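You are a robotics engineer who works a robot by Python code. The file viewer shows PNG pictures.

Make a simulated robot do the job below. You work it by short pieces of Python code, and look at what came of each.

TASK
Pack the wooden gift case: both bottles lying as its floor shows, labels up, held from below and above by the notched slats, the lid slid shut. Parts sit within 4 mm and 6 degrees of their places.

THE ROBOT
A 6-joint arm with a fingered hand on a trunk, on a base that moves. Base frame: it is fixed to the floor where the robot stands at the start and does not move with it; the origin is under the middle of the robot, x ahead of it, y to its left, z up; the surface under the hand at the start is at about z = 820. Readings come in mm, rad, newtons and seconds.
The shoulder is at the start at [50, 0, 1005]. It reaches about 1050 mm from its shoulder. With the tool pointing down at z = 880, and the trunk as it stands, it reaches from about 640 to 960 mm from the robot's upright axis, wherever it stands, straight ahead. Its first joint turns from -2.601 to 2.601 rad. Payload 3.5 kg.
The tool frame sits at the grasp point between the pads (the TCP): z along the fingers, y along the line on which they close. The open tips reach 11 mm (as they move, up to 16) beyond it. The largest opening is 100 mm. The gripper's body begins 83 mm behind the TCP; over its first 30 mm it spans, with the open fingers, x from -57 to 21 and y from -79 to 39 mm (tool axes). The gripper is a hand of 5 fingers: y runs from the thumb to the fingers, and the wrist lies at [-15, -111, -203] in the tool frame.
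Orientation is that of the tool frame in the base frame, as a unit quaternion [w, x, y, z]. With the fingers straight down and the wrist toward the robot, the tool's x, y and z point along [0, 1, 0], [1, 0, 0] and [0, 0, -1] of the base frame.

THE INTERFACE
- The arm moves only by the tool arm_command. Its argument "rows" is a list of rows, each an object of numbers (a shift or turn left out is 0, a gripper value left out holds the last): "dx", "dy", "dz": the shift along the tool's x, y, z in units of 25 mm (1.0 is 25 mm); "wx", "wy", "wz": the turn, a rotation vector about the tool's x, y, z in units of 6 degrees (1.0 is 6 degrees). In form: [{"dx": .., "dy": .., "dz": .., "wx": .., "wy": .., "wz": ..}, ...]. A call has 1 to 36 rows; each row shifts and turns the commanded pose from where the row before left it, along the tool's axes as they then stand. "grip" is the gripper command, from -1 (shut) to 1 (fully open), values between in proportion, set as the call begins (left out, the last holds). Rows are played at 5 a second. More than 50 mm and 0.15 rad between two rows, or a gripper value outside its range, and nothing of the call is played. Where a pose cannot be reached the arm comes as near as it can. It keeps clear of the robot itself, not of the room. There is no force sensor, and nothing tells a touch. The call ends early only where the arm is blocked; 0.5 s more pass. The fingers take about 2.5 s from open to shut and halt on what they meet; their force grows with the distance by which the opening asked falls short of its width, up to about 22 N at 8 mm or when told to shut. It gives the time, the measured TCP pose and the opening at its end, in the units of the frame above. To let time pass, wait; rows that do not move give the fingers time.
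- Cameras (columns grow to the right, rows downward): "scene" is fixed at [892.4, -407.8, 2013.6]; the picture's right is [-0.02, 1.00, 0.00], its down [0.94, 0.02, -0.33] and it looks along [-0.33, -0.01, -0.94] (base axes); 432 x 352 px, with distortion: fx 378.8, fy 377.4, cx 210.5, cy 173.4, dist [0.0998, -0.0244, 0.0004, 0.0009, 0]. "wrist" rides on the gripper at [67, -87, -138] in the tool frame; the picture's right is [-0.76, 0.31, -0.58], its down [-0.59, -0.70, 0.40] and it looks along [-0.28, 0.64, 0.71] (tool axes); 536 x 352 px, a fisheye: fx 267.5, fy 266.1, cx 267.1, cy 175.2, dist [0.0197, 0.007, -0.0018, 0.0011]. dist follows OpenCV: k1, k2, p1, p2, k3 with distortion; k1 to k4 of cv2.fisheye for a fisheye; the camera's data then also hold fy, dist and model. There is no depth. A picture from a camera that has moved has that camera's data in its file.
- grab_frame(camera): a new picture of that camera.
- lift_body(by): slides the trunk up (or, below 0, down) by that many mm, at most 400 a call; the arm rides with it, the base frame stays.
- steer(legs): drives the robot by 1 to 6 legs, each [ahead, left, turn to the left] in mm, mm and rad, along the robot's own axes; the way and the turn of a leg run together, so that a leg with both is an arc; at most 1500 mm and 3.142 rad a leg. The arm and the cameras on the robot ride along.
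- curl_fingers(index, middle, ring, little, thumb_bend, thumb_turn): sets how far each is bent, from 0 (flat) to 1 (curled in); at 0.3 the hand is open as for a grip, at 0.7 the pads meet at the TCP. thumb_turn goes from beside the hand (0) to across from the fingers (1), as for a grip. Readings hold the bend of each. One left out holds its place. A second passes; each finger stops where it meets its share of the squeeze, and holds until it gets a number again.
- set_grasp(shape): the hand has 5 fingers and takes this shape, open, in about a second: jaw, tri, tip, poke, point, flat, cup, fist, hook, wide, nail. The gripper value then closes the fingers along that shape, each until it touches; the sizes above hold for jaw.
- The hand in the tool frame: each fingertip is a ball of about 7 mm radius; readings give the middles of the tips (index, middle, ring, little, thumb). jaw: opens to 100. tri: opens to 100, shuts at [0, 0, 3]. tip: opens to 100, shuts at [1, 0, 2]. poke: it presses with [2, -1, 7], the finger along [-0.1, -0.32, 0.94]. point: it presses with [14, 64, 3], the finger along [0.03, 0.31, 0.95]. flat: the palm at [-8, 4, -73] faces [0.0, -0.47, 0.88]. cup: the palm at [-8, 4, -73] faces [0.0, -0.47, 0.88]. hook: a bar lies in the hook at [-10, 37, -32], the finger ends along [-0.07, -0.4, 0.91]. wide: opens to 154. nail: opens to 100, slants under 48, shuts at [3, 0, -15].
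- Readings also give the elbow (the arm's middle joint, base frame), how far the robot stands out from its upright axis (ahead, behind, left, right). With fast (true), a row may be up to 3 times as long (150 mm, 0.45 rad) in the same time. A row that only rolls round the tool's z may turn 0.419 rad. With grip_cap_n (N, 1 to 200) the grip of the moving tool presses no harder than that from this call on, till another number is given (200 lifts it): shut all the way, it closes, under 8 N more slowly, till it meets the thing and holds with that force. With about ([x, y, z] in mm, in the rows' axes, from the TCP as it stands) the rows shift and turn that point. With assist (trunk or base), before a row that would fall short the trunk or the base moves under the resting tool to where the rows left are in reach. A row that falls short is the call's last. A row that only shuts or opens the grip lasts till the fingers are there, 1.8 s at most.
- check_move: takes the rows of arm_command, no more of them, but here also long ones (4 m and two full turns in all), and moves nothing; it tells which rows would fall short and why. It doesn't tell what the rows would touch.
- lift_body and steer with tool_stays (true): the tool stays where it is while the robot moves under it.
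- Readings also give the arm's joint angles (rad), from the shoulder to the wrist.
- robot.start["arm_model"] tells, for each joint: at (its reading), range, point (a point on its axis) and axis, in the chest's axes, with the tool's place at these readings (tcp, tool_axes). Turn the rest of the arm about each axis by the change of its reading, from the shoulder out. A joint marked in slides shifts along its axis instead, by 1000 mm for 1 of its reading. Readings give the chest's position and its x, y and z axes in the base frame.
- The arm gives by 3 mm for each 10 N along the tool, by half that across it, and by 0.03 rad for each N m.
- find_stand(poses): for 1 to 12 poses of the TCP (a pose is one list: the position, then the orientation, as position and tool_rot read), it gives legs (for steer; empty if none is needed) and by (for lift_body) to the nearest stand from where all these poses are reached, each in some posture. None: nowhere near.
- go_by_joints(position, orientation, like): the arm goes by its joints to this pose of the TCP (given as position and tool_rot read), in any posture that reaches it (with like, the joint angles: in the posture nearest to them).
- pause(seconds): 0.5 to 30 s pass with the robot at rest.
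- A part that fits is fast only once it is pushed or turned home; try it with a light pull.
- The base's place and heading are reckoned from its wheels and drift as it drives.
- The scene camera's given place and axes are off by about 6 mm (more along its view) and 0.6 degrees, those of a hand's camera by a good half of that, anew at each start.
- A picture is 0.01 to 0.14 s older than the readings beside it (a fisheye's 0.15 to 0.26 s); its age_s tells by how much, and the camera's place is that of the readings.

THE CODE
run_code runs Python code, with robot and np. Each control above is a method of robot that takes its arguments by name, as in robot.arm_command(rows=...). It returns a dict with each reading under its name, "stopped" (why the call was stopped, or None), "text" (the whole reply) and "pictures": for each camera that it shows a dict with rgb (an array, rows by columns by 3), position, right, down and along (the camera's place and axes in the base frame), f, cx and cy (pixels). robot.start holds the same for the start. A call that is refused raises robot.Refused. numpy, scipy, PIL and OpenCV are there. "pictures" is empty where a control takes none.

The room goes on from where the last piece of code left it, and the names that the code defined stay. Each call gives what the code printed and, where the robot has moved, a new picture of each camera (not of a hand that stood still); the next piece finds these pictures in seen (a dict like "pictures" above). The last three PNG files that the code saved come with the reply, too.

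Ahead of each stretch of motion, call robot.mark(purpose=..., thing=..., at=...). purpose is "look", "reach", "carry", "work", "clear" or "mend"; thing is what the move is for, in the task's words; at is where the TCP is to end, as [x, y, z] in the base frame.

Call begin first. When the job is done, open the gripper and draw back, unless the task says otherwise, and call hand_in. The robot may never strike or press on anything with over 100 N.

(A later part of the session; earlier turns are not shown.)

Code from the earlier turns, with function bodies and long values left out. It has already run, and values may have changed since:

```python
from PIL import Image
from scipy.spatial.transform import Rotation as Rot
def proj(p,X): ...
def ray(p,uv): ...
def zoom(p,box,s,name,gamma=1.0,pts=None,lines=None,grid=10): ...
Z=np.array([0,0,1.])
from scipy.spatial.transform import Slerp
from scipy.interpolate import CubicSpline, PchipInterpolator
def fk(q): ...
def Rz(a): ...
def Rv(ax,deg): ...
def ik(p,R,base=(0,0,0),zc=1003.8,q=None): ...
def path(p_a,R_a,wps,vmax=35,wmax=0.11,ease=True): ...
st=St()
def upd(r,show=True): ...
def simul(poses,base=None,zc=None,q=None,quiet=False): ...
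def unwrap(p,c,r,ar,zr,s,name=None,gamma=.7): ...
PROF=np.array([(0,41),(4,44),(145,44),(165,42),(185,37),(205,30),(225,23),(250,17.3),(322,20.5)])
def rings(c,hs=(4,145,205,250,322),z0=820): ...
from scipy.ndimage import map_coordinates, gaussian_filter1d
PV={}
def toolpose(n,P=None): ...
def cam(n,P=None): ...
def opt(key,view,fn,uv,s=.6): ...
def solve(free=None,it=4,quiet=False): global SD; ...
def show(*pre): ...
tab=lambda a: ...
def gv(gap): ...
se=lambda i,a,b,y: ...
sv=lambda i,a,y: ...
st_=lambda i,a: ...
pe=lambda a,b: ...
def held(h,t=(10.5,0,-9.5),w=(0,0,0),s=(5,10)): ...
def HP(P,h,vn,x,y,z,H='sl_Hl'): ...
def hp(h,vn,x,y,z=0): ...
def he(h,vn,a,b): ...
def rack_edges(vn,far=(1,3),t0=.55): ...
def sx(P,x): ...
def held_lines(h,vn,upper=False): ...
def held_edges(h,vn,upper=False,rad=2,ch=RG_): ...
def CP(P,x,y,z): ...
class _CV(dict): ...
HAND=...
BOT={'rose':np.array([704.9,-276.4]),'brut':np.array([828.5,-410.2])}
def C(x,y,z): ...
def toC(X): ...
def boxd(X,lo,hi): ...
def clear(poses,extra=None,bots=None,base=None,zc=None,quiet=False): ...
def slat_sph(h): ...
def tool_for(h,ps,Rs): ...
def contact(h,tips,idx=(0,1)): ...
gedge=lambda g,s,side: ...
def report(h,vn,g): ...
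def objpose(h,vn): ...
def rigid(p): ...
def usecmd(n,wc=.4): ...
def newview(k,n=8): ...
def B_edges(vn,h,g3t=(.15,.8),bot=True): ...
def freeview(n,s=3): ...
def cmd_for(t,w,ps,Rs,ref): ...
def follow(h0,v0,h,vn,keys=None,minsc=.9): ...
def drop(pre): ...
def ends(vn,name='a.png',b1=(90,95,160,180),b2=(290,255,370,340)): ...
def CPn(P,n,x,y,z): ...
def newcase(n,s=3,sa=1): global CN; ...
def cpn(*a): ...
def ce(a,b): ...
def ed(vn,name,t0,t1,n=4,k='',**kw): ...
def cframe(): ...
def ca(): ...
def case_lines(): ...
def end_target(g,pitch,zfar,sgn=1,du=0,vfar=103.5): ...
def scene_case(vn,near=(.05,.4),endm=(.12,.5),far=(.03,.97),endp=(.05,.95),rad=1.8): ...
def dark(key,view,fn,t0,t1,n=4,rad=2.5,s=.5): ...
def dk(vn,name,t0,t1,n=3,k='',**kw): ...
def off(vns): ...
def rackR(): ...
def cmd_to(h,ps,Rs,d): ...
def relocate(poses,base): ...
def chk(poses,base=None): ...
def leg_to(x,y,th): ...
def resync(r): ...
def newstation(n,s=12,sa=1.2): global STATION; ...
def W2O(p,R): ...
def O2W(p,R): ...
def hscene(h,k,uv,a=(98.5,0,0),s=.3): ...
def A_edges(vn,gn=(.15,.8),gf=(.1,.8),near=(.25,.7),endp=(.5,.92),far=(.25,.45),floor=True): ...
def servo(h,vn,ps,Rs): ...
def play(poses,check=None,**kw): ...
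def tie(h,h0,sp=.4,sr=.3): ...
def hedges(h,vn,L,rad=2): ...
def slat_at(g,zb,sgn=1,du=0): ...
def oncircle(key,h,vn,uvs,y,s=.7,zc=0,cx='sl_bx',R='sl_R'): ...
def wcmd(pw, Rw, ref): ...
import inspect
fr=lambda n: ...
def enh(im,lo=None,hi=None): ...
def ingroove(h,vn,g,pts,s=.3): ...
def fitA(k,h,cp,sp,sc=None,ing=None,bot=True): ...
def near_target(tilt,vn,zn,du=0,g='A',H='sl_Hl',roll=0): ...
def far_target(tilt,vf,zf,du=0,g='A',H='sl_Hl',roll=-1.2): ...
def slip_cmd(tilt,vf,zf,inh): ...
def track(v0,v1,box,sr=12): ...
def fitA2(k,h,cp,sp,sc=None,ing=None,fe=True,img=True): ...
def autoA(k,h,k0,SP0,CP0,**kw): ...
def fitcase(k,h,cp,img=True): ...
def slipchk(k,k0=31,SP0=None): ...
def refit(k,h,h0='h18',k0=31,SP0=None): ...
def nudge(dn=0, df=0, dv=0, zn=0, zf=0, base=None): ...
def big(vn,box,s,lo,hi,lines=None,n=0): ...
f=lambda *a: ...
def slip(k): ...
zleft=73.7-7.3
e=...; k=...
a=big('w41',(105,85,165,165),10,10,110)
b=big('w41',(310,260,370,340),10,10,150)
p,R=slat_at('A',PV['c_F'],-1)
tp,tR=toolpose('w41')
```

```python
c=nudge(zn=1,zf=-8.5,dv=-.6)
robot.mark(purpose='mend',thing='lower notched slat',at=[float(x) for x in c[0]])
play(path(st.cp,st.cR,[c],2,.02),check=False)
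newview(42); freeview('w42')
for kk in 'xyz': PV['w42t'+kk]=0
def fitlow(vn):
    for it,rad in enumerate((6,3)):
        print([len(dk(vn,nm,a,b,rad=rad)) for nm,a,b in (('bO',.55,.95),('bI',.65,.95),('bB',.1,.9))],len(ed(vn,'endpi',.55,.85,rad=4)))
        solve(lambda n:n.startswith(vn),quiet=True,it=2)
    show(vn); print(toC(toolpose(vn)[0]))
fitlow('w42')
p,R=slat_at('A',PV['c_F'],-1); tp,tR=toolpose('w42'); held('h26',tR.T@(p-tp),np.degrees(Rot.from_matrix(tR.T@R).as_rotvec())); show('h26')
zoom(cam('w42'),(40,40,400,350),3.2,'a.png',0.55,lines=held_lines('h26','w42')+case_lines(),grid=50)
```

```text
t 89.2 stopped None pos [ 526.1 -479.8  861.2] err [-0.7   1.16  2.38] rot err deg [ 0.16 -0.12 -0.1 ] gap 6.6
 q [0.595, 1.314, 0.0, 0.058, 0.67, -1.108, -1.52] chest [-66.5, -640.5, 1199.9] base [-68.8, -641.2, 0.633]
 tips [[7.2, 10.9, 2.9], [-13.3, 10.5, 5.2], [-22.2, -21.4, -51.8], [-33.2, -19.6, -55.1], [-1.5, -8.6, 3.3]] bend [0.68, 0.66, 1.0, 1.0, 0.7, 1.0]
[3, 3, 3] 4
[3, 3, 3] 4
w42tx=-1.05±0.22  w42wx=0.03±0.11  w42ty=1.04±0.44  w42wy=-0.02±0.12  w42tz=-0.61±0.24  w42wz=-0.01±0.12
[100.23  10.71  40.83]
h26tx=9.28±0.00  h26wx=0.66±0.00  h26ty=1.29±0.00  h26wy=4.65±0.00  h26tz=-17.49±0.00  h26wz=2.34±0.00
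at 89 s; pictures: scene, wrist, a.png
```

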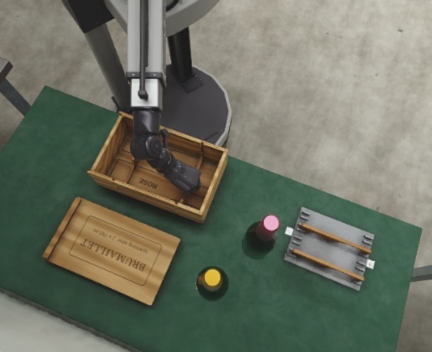

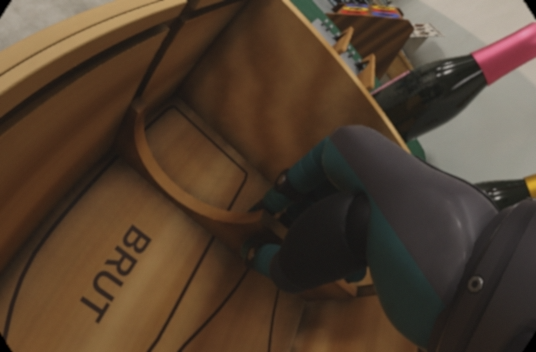

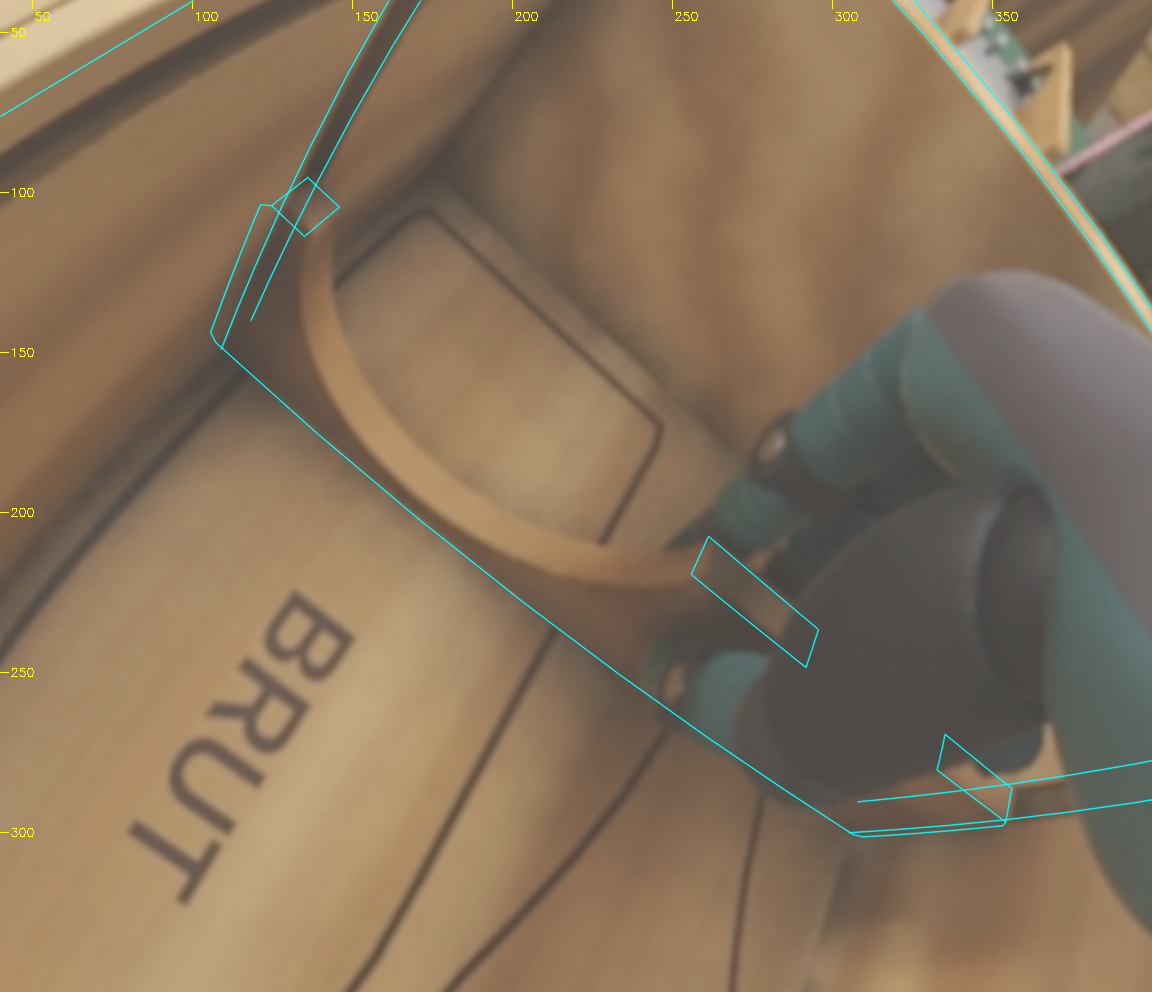

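```python
LAB={'rose':117.,'brut':-90.}
ZAX=57.6; BL=322.
def bfinal(b,dz=0,du=0,dv=0):
    s=1 if b=='rose' else -1; o,U,V=cframe(); a=s*U; n=Z
    return C(PV['c_bo']-s*BL/2+du,s*PV['c_bv']+dv,ZAX+dz),np.c_[n,np.cross(a,n),a]     # origin at base centre; x=label, z=axis
def bstand(b,c=None,lab=None,dz=0):
    c=BOT[b] if c is None else c; l=np.radians(LAB[b] if lab is None else lab); n=np.array([np.cos(l),np.sin(l),0])
    return np.array([c[0],c[1],PV['zt']+dz]),np.c_[n,np.cross(Z,n),Z]
def bgrip(tau=35,beta=0,hg=109,z0=-3,y0=0):
    # tool pose in bottle frame
    t=np.radians(tau); x=np.array([0,0,-1.]); z=np.array([-np.cos(t),np.sin(t),0]); y=np.cross(z,x)
    R=np.c_[x,y,z]@Rv([0,1,0],beta)
    return np.array([0,0,hg])-R@np.array([0,y0,z0]),R
def comp(A,B): return A[0]+A[1]@B[0],A[1]@B[1]
def inv(A): return -A[1].T@A[0],A[1].T
o,U,V=cframe()
for b in LAB:
    p,R=comp(bfinal(b),bgrip()); print(b,'final',toC(p),(np.array([U,V,Z])@R).T.round(2).tolist(),'wrist',toC(p+R@HAND[0,:3]),'cam',toC(p+R@HAND[9,:3]))
    for be in (0,20):
        p,R=comp(bstand(b),bgrip(beta=be)); print('  pick',be,p,'z head',np.degrees(np.arctan2(R[1,2],R[0,2])).round(0),'wrist',p+R@HAND[0,:3],'cam',p+R@HAND[9,:3])
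def allik(p,R,base,zc):
    out=[]
    w=p+R@HAND[0,:3]; d=Rz(-base[2])@(w-[base[0],base[1],zc])-[50,0,0]
    for q5,q6,q7 in [(0,-1.2,0),(0,-1.2,2.5),(0,-1.2,-2.5),(1.6,-1.2,0),(-1.6,-1.2,0),(1.6,1.2,0),(-1.6,1.2,0),(0,1.2,0)]:
        q=ik(p,R,base,zc,[-np.arctan2(d[1],d[0]),np.pi/2+np.arctan2(d[2],np.hypot(d[0],d[1])),0,.15,q5,q6,q7])
        q[[4,5,6]]=(q[[4,5,6]]+np.pi)%(2*np.pi)-np.pi
        if not any(np.abs(q-x).max()<.05 for x in out): out.append(q)
    return out
for b,base in (('brut',(-68.8,-641.2,.633)),('rose',(0,0,0))):
    for be in (0,20):
        for nm,T in (('pick',bstand(b)),('final',bfinal(b))):
            print(b,be,nm,[q.round(2).tolist() for q in allik(*comp(T,bgrip(beta=be)),base,1200)])
```

```text
rose final [-51.37  50.52  55.14] [[-1.0, 0.0, 0.0], [-0.0, -0.82, -0.57], [0.0, 0.57, -0.82]] wrist [-36.37  25.01 285.1 ] cam [-123.37   42.71  226.69]
  pick 0 [ 704.48 -279.37  928.46] z head -98.0 wrist [622.81 -62.9  943.46] cam [ 633.56 -122.98  856.46]
  pick 20 [ 704.51 -279.19  927.43] z head -98.0 wrist [ 620.42  -79.92 1010.96] cam [ 635.79 -107.07  909.37]
brut final [ 52.63 -50.52  55.14] [[1.0, -0.0, 0.0], [0.0, 0.82, -0.57], [-0.0, -0.57, -0.82]] wrist [ 37.63 -25.01 285.1 ] cam [124.63 -42.71 226.69]
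  pick 0 [ 830.22 -407.74  928.46] z head 55.0 wrist [ 804.71 -637.7   943.46] cam [ 822.41 -579.29  856.46]
  pick 20 [ 830.12 -407.89  927.43] z head 55.0 wrist [ 814.57 -623.61 1010.96] cam [ 813.2  -592.45  909.37]
brut 0 pick [[0.66, 1.27, 0.0, 0.39, -1.59, 1.63, -0.3], [0.66, 1.27, 0.0, 0.39, 1.55, -1.63, 2.84]]
brut 0 final [[0.48, 1.38, 0.0, 0.03, -0.02, -1.35, 0.49], [0.48, 1.38, 0.0, 0.03, 3.12, 1.35, -2.65]]
brut 20 pick [[0.65, 1.35, 0.0, 0.38, -1.86, 1.59, -0.02], [0.65, 1.35, 0.0, 0.38, 1.28, -1.59, 3.12]]
brut 20 final [[0.6, 1.34, 0.0, -0.0, 0.25, -1.19, 0.5]]
rose 0 pick [[0.11, 1.15, 0.0, 0.15, -1.85, -1.02, 0.5], [0.11, 1.15, 0.0, 0.15, 1.29, 1.02, -2.64]]
rose 0 final [[0.95, 1.45, 0.0, 0.29, -0.02, -1.47, 2.53], [0.95, 1.45, 0.0, 0.29, 3.12, 1.47, -0.61]]
rose 20 pick [[0.14, 1.25, 0.0, 0.13, -1.48, -0.85, 0.4], [0.14, 1.25, 0.0, 0.13, 1.67, 0.85, -2.74]]
rose 20 final [[0.87, 1.42, 0.0, 0.26, -0.28, -1.34, 2.87], [0.87, 1.42, 0.0, 0.26, 2.86, 1.34, -0.27]]
at 89 s; pictures: none, as the robot has not moved
```

```python
ims=[]
for vn in ['w0','w1','w4','w21']:
    c=cam(vn); d=c['position'][:2]-BOT['rose']; print(vn,'view heading',np.degrees(np.arctan2(d[1],d[0])).round(0),np.linalg.norm(d).round(0))
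    ims.append(unwrap(c,BOT['rose'],43.6,(30,220),(825,1000),2.5))
Image.fromarray(np.vstack([np.hstack(ims[:2]),np.hstack(ims[2:])])).save('a.png')
ims=[]
for vn in ['w22','w23','w6','s42']:
    c=cam(vn); d=c['position'][:2]-BOT['brut']; print(vn,'view heading',np.degrees(np.arctan2(d[1],d[0])).round(0),np.linalg.norm(d).round(0))
    ims.append(unwrap(c,BOT['brut'],43.6,(-220,-30),(825,1000),2.5))
Image.fromarray(np.vstack([np.hstack(ims[:2]),np.hstack(ims[2:])])).save('b.png')
zoom(cam('w0'),(0,0,536,352),2.2,'c.png',0.7,grid=50)
```

```text
w0 view heading 133.0 130.0
w1 view heading 132.0 130.0
w4 view heading 109.0 345.0
w21 view heading 97.0 295.0
w22 view heading 158.0 396.0
w23 view heading -155.0 407.0
w6 view heading -172.0 255.0
s42 view heading 4.0 67.0
at 89 s; pictures: a.png, b.png, c.png
```

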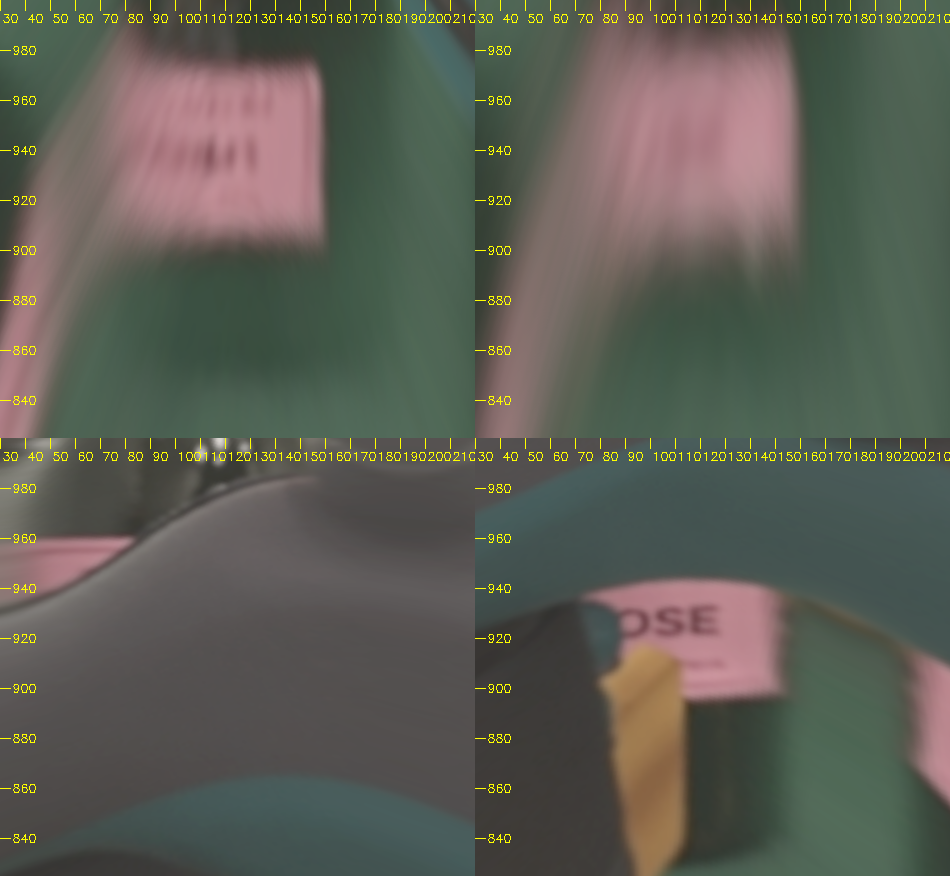

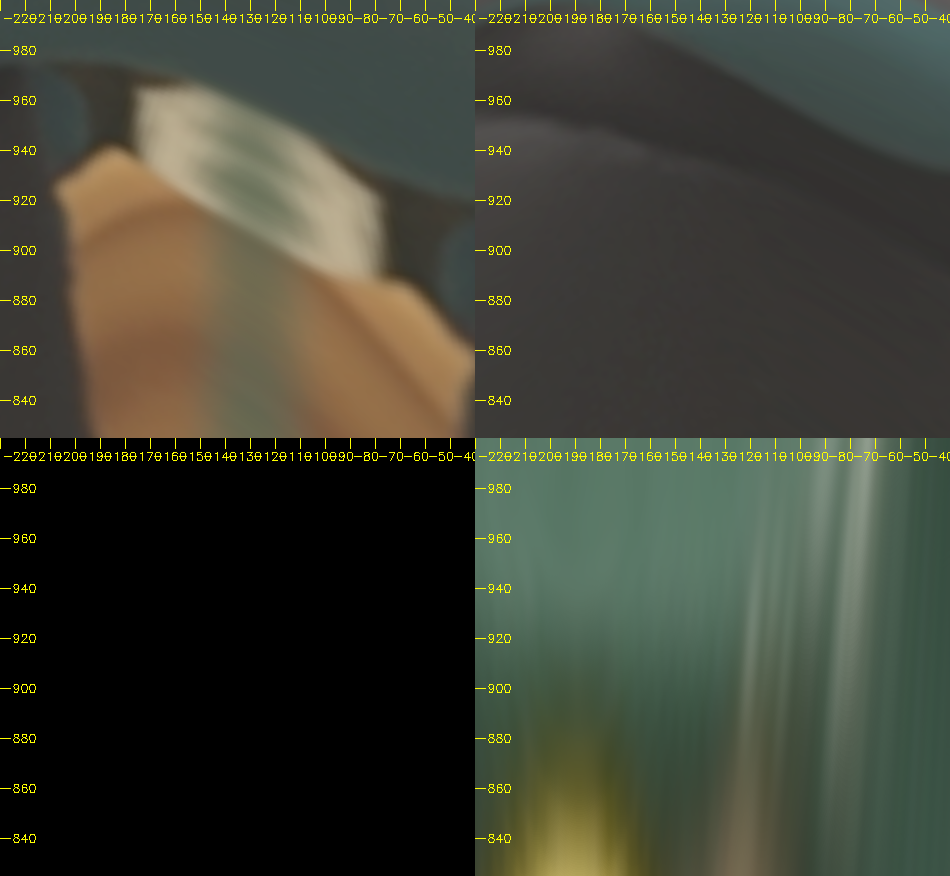

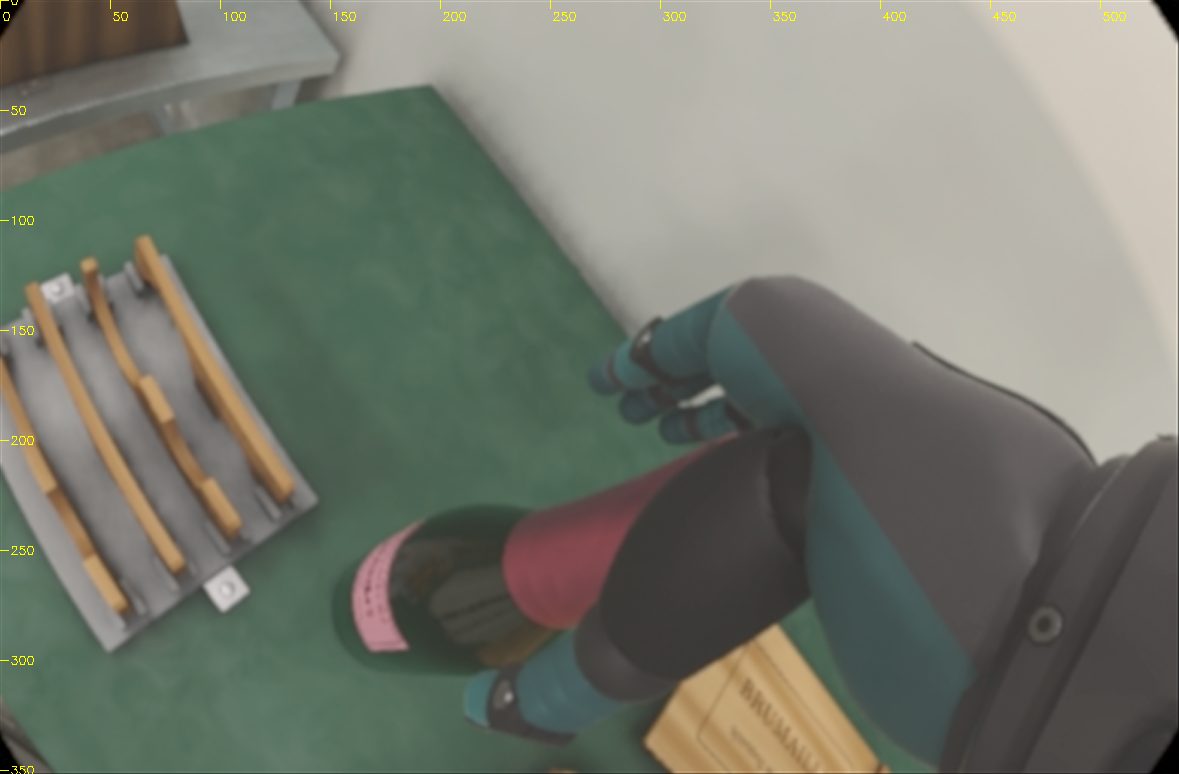

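```python
LAB={'rose':101.,'brut':-112.}
T1=(-68.8,-641.2,.633)
for tau in (32,42):
  for be in (0,8,16,22):
    G=bgrip(tau,be,106); P=W2O(*comp(bstand('brut'),G)); Fi=W2O(*comp(bfinal('brut'),G))
    a=allik(*P,T1,1215); f=allik(*Fi,T1,1215)
    cl=clear([comp(bstand('brut'),G)],bots={},zc=1215,quiet=True)
    print(tau,be,'pick',[q[[1,3,4,5,6]].round(2).tolist() for q in a],'final',f[0][[1,3,4,5,6]].round(2),{k:v[0] for k,v in cl.items() if v[0]<40})
c=cam('s42'); tp,tR=toolpose('w42')
zoom(c,(110,90,210,200),8,'a.png',.7,pts=tp+HAND[:,:3]@tR.T)
c=cam('s30'); tp,tR=toolpose('w30')
zoom(c,(110,90,210,200),8,'b.png',.7,pts=tp+HAND[:,:3]@tR.T)
c=cam('s27'); tp,tR=toolpose('w27')
zoom(c,(110,90,210,200),8,'c.png',.7,pts=np.vstack([tp+HAND[:,:3]@tR.T,cam('w27')['position']]))
```

```text
32 0 pick [[1.23, 0.33, -1.47, 1.3, -0.36], [1.23, 0.33, 1.67, -1.3, 2.78]] final [ 1.35  0.03 -0.04 -1.28  0.52] {'hand/table': 10.0, 'arm/case': -20.8}
32 8 pick [[1.26, 0.32, -1.59, 1.26, -0.21], [1.26, 0.32, 1.55, -1.26, 2.93]] final [ 1.34  0.01  0.06 -1.21  0.52] {'hand/table': 30.5, 'arm/case': 1.7}
32 16 pick [[1.29, 0.32, -1.72, 1.25, -0.05], [1.29, 0.32, 1.43, -1.25, 3.09]] final [ 1.32  0.    0.18 -1.14  0.51] {'arm/case': 23.3}
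32 22 pick [[1.32, 0.32, 1.33, -1.25, -3.07], [1.32, 0.32, -1.81, 1.25, 0.07]] final [ 1.3  -0.01  0.27 -1.09  0.49] {'arm/case': 38.8}
42 0 pick [[1.21, 0.3, -1.38, 1.12, -0.4], [1.21, 0.3, 1.76, -1.12, 2.74]] final [ 1.36  0.06  0.04 -1.44  0.46] {'hand/table': 10.0, 'arm/case': -14.7}
42 8 pick [[1.25, 0.29, -1.52, 1.07, -0.23], [1.25, 0.29, 1.62, -1.07, 2.92]] final [ 1.35  0.05  0.14 -1.38  0.48] {'hand/table': 30.5, 'arm/case': 6.4}
42 16 pick [[1.28, 0.29, -1.67, 1.06, -0.04], [1.28, 0.29, 1.48, -1.06, 3.1]] final [ 1.33  0.04  0.24 -1.32  0.5 ] {'arm/case': 28.0}
42 22 pick [[1.31, 0.29, -1.78, 1.06, 0.1], [1.31, 0.29, 1.37, -1.06, -3.04]] final [ 1.31  0.03  0.32 -1.27  0.5 ] {}
at 89 s; pictures: a.png, b.png, c.png
```

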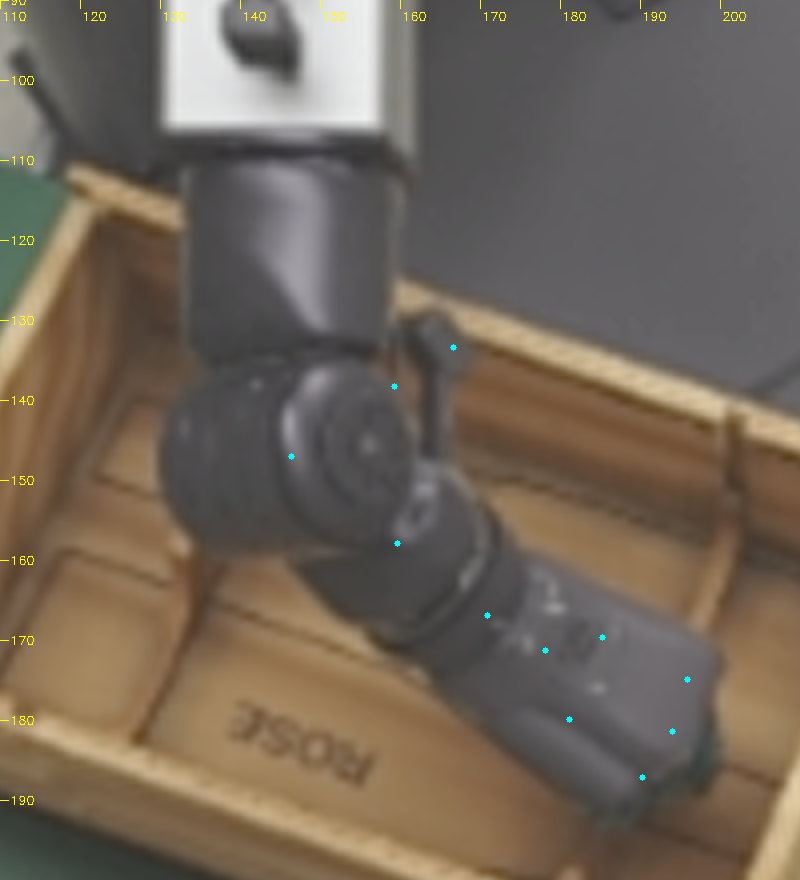

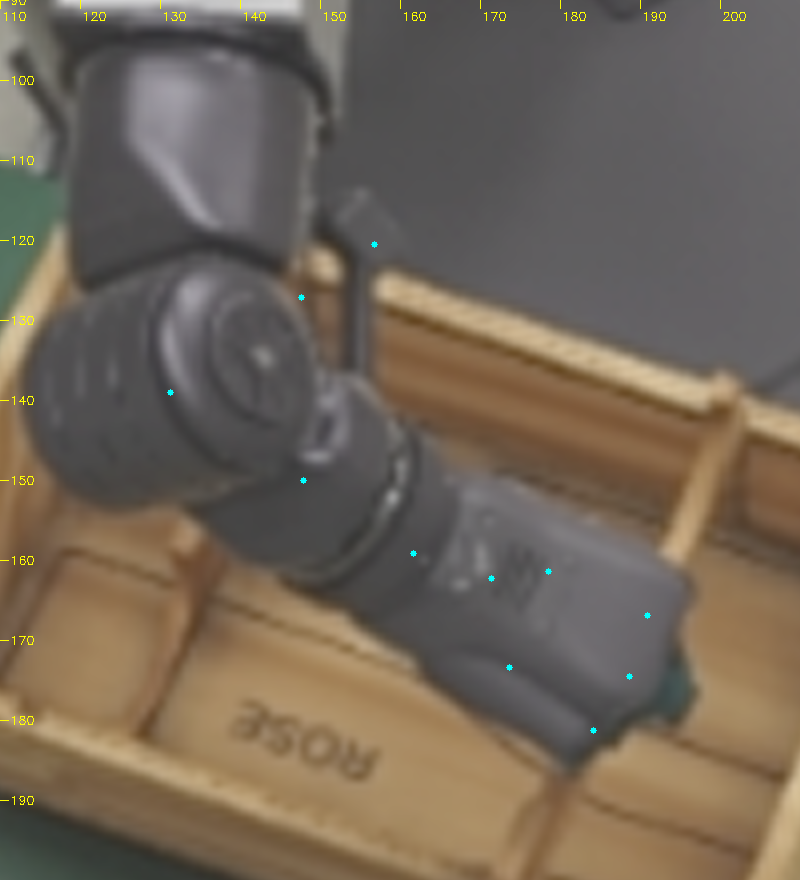

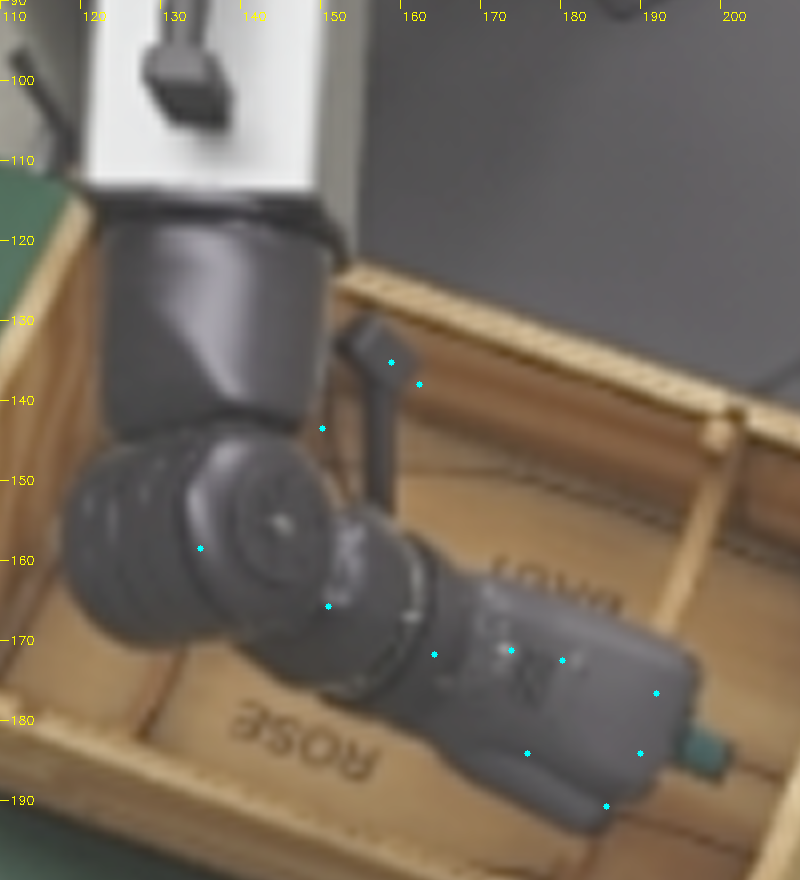

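```python
HAND=np.array([[-15,-111,-203,47],[-15,-78,-158,40],[-15,-48,-118,33],[0,-10,-95,22],[-35,-10,-95,24],[2,22,-75,15],[-20,24,-75,15],[-42,20,-78,15],[0,-35,-65,22],[73,-93,-146,19],[40,-86,-152,9]],float)
src=inspect.getsource(clear).replace('52 if t<130 else 70','38 if t<100 else 55'); exec(src)
def fkb(q,base=None,zc=None):
    base=st.r['robot x, y, heading'] if base is None else base; zc=st.r['chest position'][2] if zc is None else zc
    p,R=fk(q); B=Rz(base[2]); return B@p+[base[0],base[1],zc],B@R
def ikb(P,q,base=None,zc=None):
    base=st.r['robot x, y, heading'] if base is None else base; zc=st.r['chest position'][2] if zc is None else zc
    return ik(P[0],P[1],base,zc,q)
def retime(dense,vmax,wmax,ramp=2.5):
    # dense list of poses -> rows with eased ends
    P=np.array([d[0] for d in dense]); Rr=Rot.from_matrix(np.array([d[1] for d in dense]))
    vm=np.broadcast_to(vmax,len(P))[1:]; wm=np.broadcast_to(wmax,len(P))[1:]
    c=np.r_[0,np.cumsum(np.maximum(np.hypot(np.linalg.norm(np.diff(P,axis=0),axis=1)/vm,(Rr[1:]*Rr[:-1].inv()).magnitude()/wm),1e-6))]
    n=int(np.ceil(c[-1]+ramp)); i=np.arange(n)+.5; w=np.minimum(1,np.minimum(i,n-i)/ramp); s=np.minimum(np.cumsum(w)/w.sum()*c[-1],c[-1])
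    return list(zip(np.c_[[np.interp(s,c,P[:,k]) for k in range(3)]].T,Slerp(c,Rr)(s).as_matrix()))
def jdense(qs,ts=None,n=200,base=None,zc=None):
    qs=np.array(qs); ts=np.linspace(0,1,len(qs)) if ts is None else np.array(ts,float)
    f=PchipInterpolator(ts,qs); return [fkb(q,base,zc) for q in f(np.linspace(ts[0],ts[-1],n))]
def bsph(G):
    hs=np.arange(20,320,15.); Gi=inv(G); return np.c_[np.outer(hs,Gi[1][:,2])+Gi[0],np.interp(hs,*PROF.T)]
FING=np.array([[6,66,0,8],[-11,68,4,8],[-28,68,0,8],[-43,64,-21,8],[0,-68,3,8],[6,62,-30,11],[-28,62,-30,11],[0,-60,-30,13]],float)
G=bgrip(42,7,107,-3)
Pk=W2O(*comp(bstand('brut'),G)); hz=Pk[1][:,2]*[1,1,0]; hz/=np.linalg.norm(hz)
Pre=(Pk[0]-hz*85+70*Z,Pk[1])
q0=np.array(st.r['joint angles']); qa=ikb((st.cp,st.cR),q0); qb=ikb((st.cp+70*Z,st.cR),qa); qc=ikb((st.cp+135*Z,st.cR),qb)
qpk=ikb(Pk,[.6,1.25,0,.29,1.62,-1.07,2.92]); 
Pre=(Pre[0],Rv(hz,-6)@Pre[1]); qpre=ikb(Pre,qpk); print(qpk,qpre)
qm=(qc+qpre)/2; qm[1]=qc[1]+.02
d=[(st.cp+z*Z,st.cR) for z in np.linspace(0,100,20)][:-1]+jdense([ikb((st.cp+100*Z,st.cR),qb),qc+(qpre-qc)*.03,qm,qpre],[0,.09,.55,1])
ps1=retime(d,40,.145); simul(ps1); clear([O2W(*p) for p in ps1[4:]],FING)
print(chk(ps1[::2]+ps1[-1:]))
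for p in ps1[::4]: print(toC(O2W(*p)[0]).round(0),end=' ')
```

```text
[ 0.6   1.26  0.    0.29  1.63 -1.08  2.92] [ 0.65  1.34  0.    0.19  1.51 -1.1   2.95]
n 42 min margins [1.92 0.66 9.   0.18 1.36 0.7  0.05] min|q6| 1.1 end q [ 0.65  1.34  0.    0.19  1.51 -1.1   2.95] max step [0.   0.07 0.   0.01 0.03 0.06 0.13]
{'hand/case': (48.0, 37, 9), 'held/case': (36.7, 0, 1), 'held/rose': (60.2, 37, 1), 'held/brut': (54.9, 37, 0)}
every row is in reach
fingertips at the last pose, as now bent (base frame): [[751.0, -425.0, 987.0], [755.0, -422.0, 1007.0], [718.0, -473.0, 1026.0], [715.0, -471.0, 1037.0], [760.0, -442.0, 997.0]]
[100.  14.  47.] [107.  13. 173.] [136.  15. 202.] [169.  29. 236.] [197.  53. 273.] [216.  85. 308.] [225. 122. 327.] [227. 158. 315.] [225. 188. 280.] [221. 207. 230.] [217. 215. 179.]
at 89 s; pictures: scene, wrist
```

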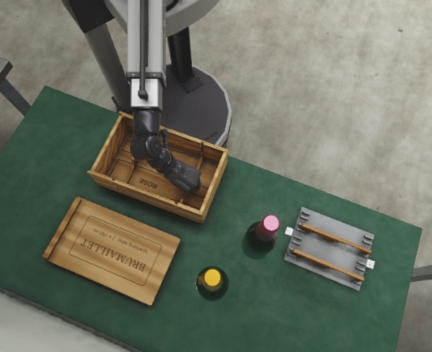

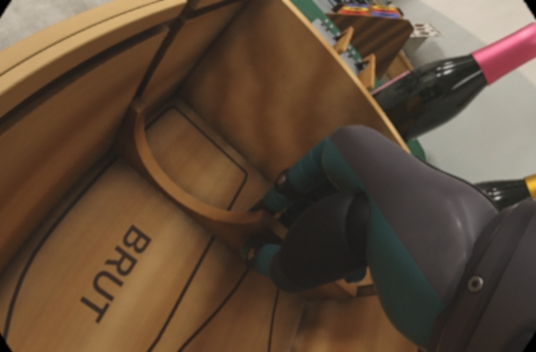

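```python
def carry_path(b,G,qpk,qf0,hmid=.12,zab=135,P0=None):
    P0=W2O(*comp(bstand(b),G)) if P0 is None else P0
    Pa=W2O(*comp(bfinal(b,dz=zab),G)); qa=ikb(Pa,qf0)
    q0=ikb(P0,qpk); q1=ikb((P0[0]+18*Z,P0[1]),q0)
    return q0,q1,qa
q0,q1,qa=carry_path('brut',G,qpk,[.5,1.5,0,.05,.14,-1.5,.48]); print(q0,q1,qa)
def show_b(ps,G,step=4):
    for p in ps[::step]+ps[-1:]:
        B=comp(O2W(*p),inv(G)); print(toC(B[0]).round(0),toC(B[0]+322*B[1][:,2]).round(0),'lab',(np.array([U,V,Z])@B[1][:,0]).round(2))
qm=(q1+qa)/2; qm[1]=qa[1]-.03
q2=q1+(qa-q1)*.04; q2[1]=q1[1]+.045
d=jdense([q0,q1,q2,qm,qa],[0,.03,.1,.55,1]); ps2=retime(d,25,.1); simul(ps2,q=q0); clear([O2W(*p) for p in ps2[3:]],bsph(G),bots={'rose':BOT['rose']}); show_b(ps2,G)
```

```text
[ 0.6   1.26  0.    0.29  1.63 -1.08  2.92] [ 0.6   1.28  0.    0.28  1.62 -1.08  2.94] [ 0.53  1.63  0.    0.04  0.12 -1.67  0.51]
n 44 min margins [1.97 0.6  9.   0.15 1.24 0.34 0.06] min|q6| 1.08 end q [ 0.53  1.63  0.    0.04  0.12 -1.67  0.51] max step [0.   0.02 0.   0.01 0.04 0.02 0.07]
{'arm/case': (44.8, 0, 2), 'held/case': (29.4, 39, 0), 'held/table': (26.9, 0, 0), 'held/rose': (25.0, 11, 11)}
[275. 272.   5.] [275. 273. 327.] lab [-1.   -0.05 -0.  ]
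[273. 286.  66.] [290. 217. 380.] lab [-1.    0.02  0.06]
[270. 294. 127.] [301. 133. 404.] lab [-0.98  0.1   0.17]
[268. 292. 188.] [297.  52. 401.] lab [-0.94  0.15  0.3 ]
[269. 276. 242.] [275. -19. 371.] lab [-0.88  0.18  0.44]
[270. 246. 280.] [232. -71. 321.] lab [-0.79  0.17  0.59]
[270. 202. 288.] [ 168. -102.  261.] lab [-0.67  0.16  0.73]
[265. 151. 278.] [  92. -113.  212.] lab [-0.53  0.13  0.84]
[251.  94. 259.] [  11. -106.  182.] lab [-0.38  0.1   0.92]
[225.  36. 233.] [-67. -88. 173.] lab [-0.22  0.06  0.97]
[184. -23. 205.] [-135.  -62.  183.] lab [-0.07  0.02  1.  ]
[162. -49. 193.] [-160.  -49.  193.] lab [0. 0. 1.]
at 89 s; pictures: none, as the robot has not moved
```

```python
robot.mark(purpose='clear',thing='lower notched slat',at=[float(x) for x in st.cp+100*Z])
upd(robot.curl_fingers(index=.61,middle=.6,thumb_bend=.6),False)
robot.mark(purpose='reach',thing='brut bottle',at=[float(x) for x in Pk[0]])
r=play(ps1)
upd(robot.set_grasp(shape='wide'))
newview(43)
zoom(cam('w43'),(0,0,536,352),2.4,'a.png',0.7,lines=rings(BOT['brut']),grid=50)
zoom(cam('s43'),(80,90,330,330),4,'b.png',0.8,grid=20)
```

```text
t 99.7 stopped None pos [ 755.2 -433.6  994.8] err [ 1.03  0.85 -1.22] rot err deg [ 0.01  0.07 -0.19] gap 28.0
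 q [0.648, 1.337, 0.0, 0.188, 1.51, -1.093, 2.955] chest [-65.8, -640.4, 1199.9] base [-68.8, -641.2, 0.633]
 tips [[5.7, 21.2, 4.5], [-11.5, 19.1, 3.4], [-22.2, -21.4, -51.8], [-33.2, -19.6, -55.1], [-3.2, -19.7, 2.7]] bend [0.56, 0.6, 1.0, 1.0, 0.6, 1.0]
t 100.6 stopped None pos [ 755.1 -433.5  995.2] err [ 0.93  0.95 -0.82] rot err deg [ 0.12  0.01 -0.13] gap 142.7
 q [0.648, 1.339, 0.0, 0.188, 1.508, -1.093, 2.953] chest [-65.8, -640.4, 1199.9] base [-68.8, -641.2, 0.633]
 tips [[5.8, 80.1, -18.6], [-11.0, 81.6, -16.0], [-30.4, 78.9, -14.8], [-48.4, 68.2, -31.7], [-1.9, -83.1, -11.0]] bend [0.13, 0.15, 0.15, 0.1, 0.01, 1.0]
at 101 s; pictures: scene, wrist, a.png, b.png
```

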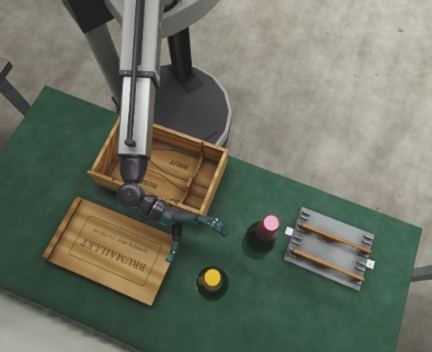

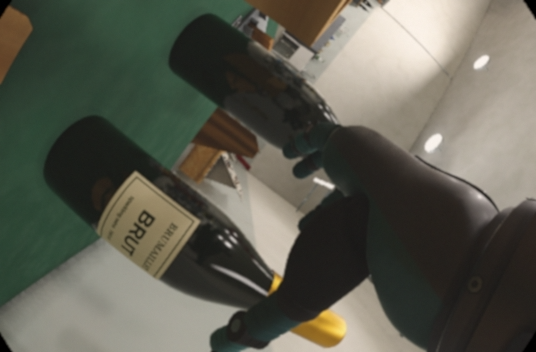

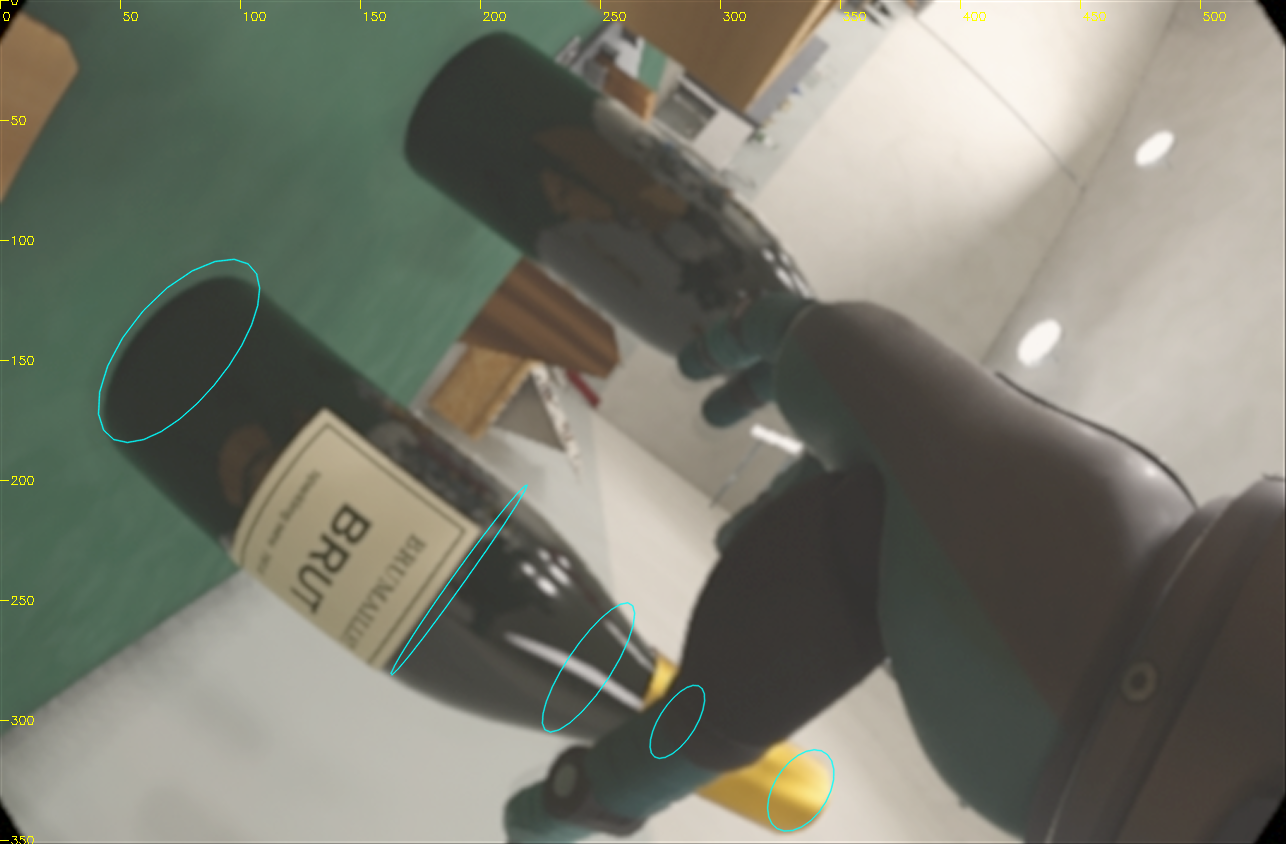

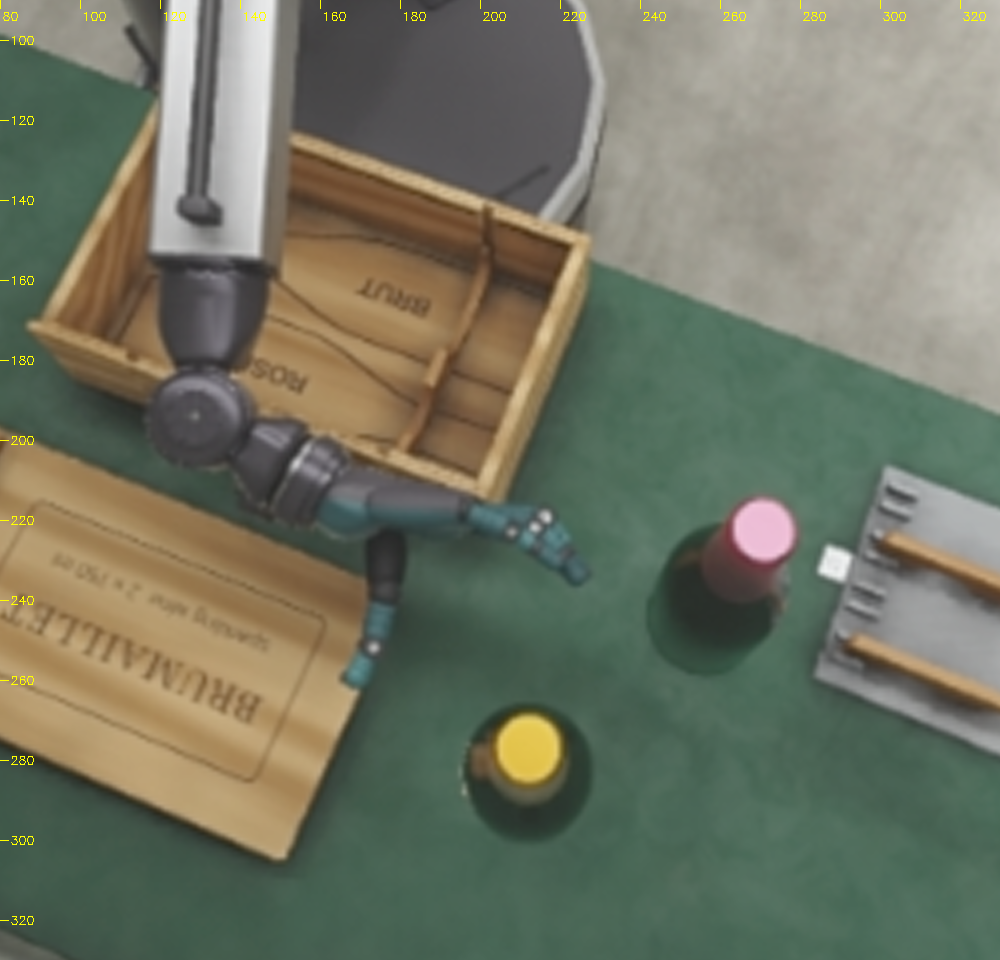

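```python
def sil(c,B,hs,side,rad=5,ch=None,prof=None):
    # find outline points of a bottle with pose B=(base,R); returns (h, r, uv)
    prof=PROF if prof is None else prof
    o,a=B[0],B[1][:,2]; out=[]; im=c['rgb'].astype(float)
    for h in hs:
        pts=[]
        for hh in (h-3,h,h+3):
            X=o+a*hh; d=c['position']-X; dp=d-a*(d@a); D=np.linalg.norm(dp); e1=dp/D; e2=np.cross(a,e1); r=np.interp(hh,*prof.T)
            dr=(np.interp(hh+4,*prof.T)-np.interp(hh-4,*prof.T))/8; ct=np.clip((r+dr*(d@a))/D,-1,1)
            pts.append(X+r*(ct*e1+side*np.sqrt(1-ct*ct)*e2))
        q=proj(c,np.array(pts)); t=q[2]-q[0]; n=np.array([-t[1],t[0]])/np.linalg.norm(t)
        if q.min()<8 or q[:,0].max()>im.shape[1]-8 or q[:,1].max()>im.shape[0]-8: continue
        off=np.arange(-rad-2,rad+2.01,.125); pp=q[:,None,:]+off[None,:,None]*n
        pr=np.stack([map_coordinates(im[...,k],[pp[...,1],pp[...,0]],order=1).mean(0) for k in range(3)],1)
        gr=gaussian_filter1d(pr,5,axis=0,order=1,mode='nearest'); m=np.linalg.norm(gr,axis=1) if ch is None else np.abs(gr@ch); m[np.abs(off)>rad]=0; i=m.argmax()
        if abs(off[i])<rad-.2: out.append(q[1]+off[i]*n)
    return np.array(out)
def axdist(c,B,uv):
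    d=ray(c,uv); o,a=B[0],B[1][:,2]; n=np.cross(d,a); n/=np.linalg.norm(n,axis=1)[:,None]; r=n@(c['position']-o)
    w=c['position']-o; dp=d-np.outer(d@a,a); wp=w-a*(w@a); t=-(dp@wp)/(dp*dp).sum(1); return (w@a)+t*(d@a),r
c=cam('w43')
for b,hs in (('brut',range(15,235,12)),('rose',range(15,200,12))):
    for side in (1,-1):
        uv=sil(c,bstand(b),hs,side,rad=7); h,r=axdist(c,bstand(b),uv); print(b,side,[(int(x),round(float(y),1)) for x,y in zip(h,r)])
for b in LAB: d=c['position'][:2]-BOT[b]; print(b,np.degrees(np.arctan2(d[1],d[0])),np.linalg.norm(d),c['position'][2]-820)
zoom(cam('s43'),(185,200,295,310),8,'b.png',0.6,grid=10,lines=rings(BOT['brut'],(145,322))+rings(BOT['rose'],(4,322)))
unwrap(c,BOT['brut'],43.6,(-200,-50),(870,990),5,'a.png')
```

```text
brut 1 [(15, 45.3), (27, 45.3), (39, 45.4), (51, 45.2), (63, 45.3), (75, 46.2), (87, 45.9), (98, 46.0), (110, 46.0), (122, 45.9), (134, 46.0), (147, 44.5), (159, 43.3), (171, 41.1), (183, 38.0), (195, 33.8), (208, 29.8), (221, 28.0), (230, 15.8)]
brut -1 [(14, -39.2), (26, -39.1), (38, -39.2), (50, -39.3), (62, -39.2), (74, -39.5), (86, -39.3), (98, -39.1), (110, -39.1), (122, -39.2), (134, -39.2), (146, -38.9), (158, -37.9), (170, -35.6), (182, -32.4), (194, -28.8), (206, -24.7), (218, -20.8), (231, -20.1)]
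rose 1 [(15, 47.9), (27, 47.8), (39, 47.7), (51, 47.7), (63, 47.8), (75, 47.6), (87, 49.4), (99, 49.2), (111, 49.1), (123, 49.1), (135, 49.7), (147, 45.7), (159, 44.8), (171, 43.3), (185, 44.8), (197, 39.2)]
rose -1 [(15, -38.2), (27, -38.1), (39, -38.1), (51, -37.4), (75, -39.8), (99, -36.6), (111, -42.3), (123, -42.4), (135, -37.9), (146, -36.4), (158, -35.6), (169, -34.1), (181, -32.2), (193, -28.8)]
rose -98.16364920423635 314.6822592834132 132.85755991184385
brut -133.44233029768228 244.73425999297947 132.85755991184385
at 101 s; pictures: b.png, a.png
```

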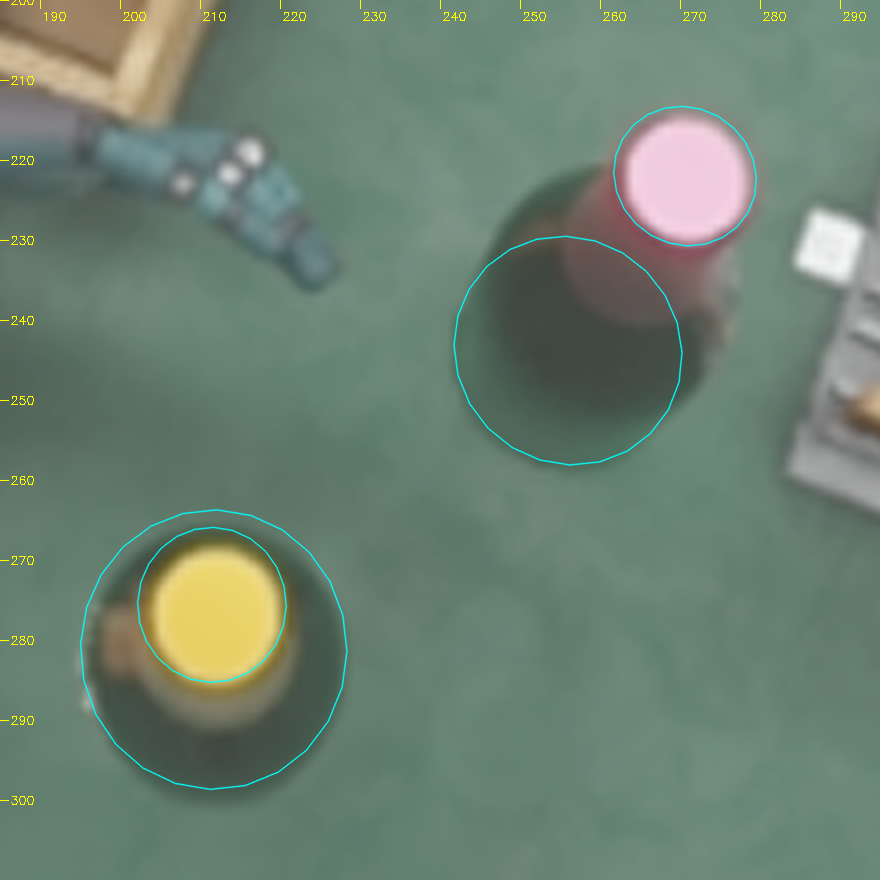

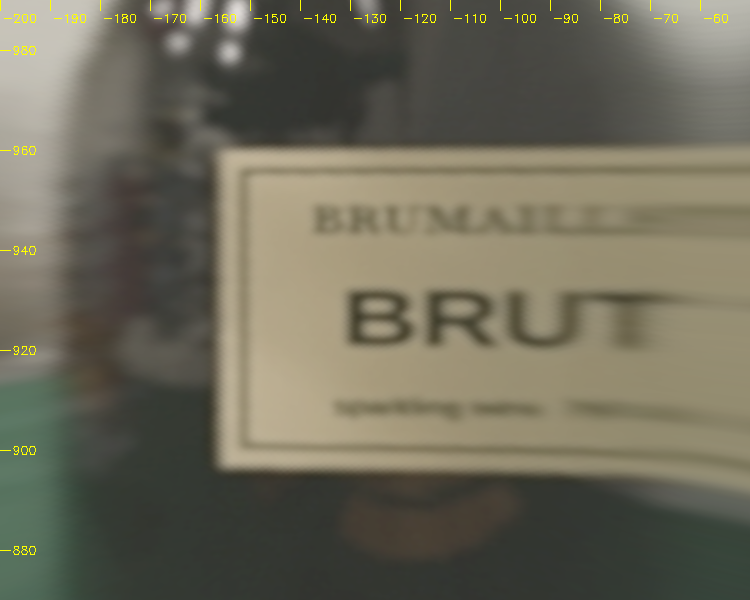

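```python
PROF=np.array([[0,40],[4,42.9],[135,42.9],[146,42.3],[158,41.1],[170,38.9],[182,35.7],[194,31.8],[207,27.4],[220,23.3],[235,19.6],[250,17.3],[322,20.3]])
e1=np.array([np.cos(np.radians(46.6)),np.sin(np.radians(46.6))]); e2=np.array([e1[1],-e1[0]])
BOT['brut']=np.array([828.5,-410.2])+3.0*e1+3.1*e2; print(BOT['brut'])
for side in (1,-1):
    uv=sil(c,bstand('brut'),range(15,235,12),side,rad=3); h,r=axdist(c,bstand('brut'),uv); print(side,[(int(x),round(float(y),1)) for x,y in zip(h,r)])
a=unwrap(c,BOT['brut'],43.4,(-170,-50),(885,970),8)
b=unwrap(cam('w21'),BOT['rose'],43.4,(50,170),(885,970),8)
Image.fromarray(a).save('a.png'); Image.fromarray(b).save('b.png')
zoom(c,(30,100,360,352),3.6,'c.png',0.6,lines=rings(BOT['brut'],(1,76,141,250,322),820.3),grid=50)
```

```text
[ 832.81 -410.15]
1 [(14, 42.9), (26, 42.7), (38, 42.8), (50, 42.8), (63, 43.0), (75, 43.7), (86, 43.3), (98, 43.5), (110, 43.6), (122, 43.3), (135, 43.6), (146, 42.0), (159, 40.9), (171, 38.7), (183, 35.6), (195, 31.6), (207, 27.5)]
-1 [(14, -42.8), (26, -42.7), (38, -42.7), (50, -42.8), (62, -42.7), (75, -43.0), (86, -42.9), (98, -42.4), (110, -42.6), (122, -42.7), (134, -42.8), (147, -42.4), (159, -41.4), (171, -38.9), (183, -35.6), (195, -31.9), (207, -27.8), (219, -24.0)]
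at 101 s; pictures: a.png, b.png, c.png
```

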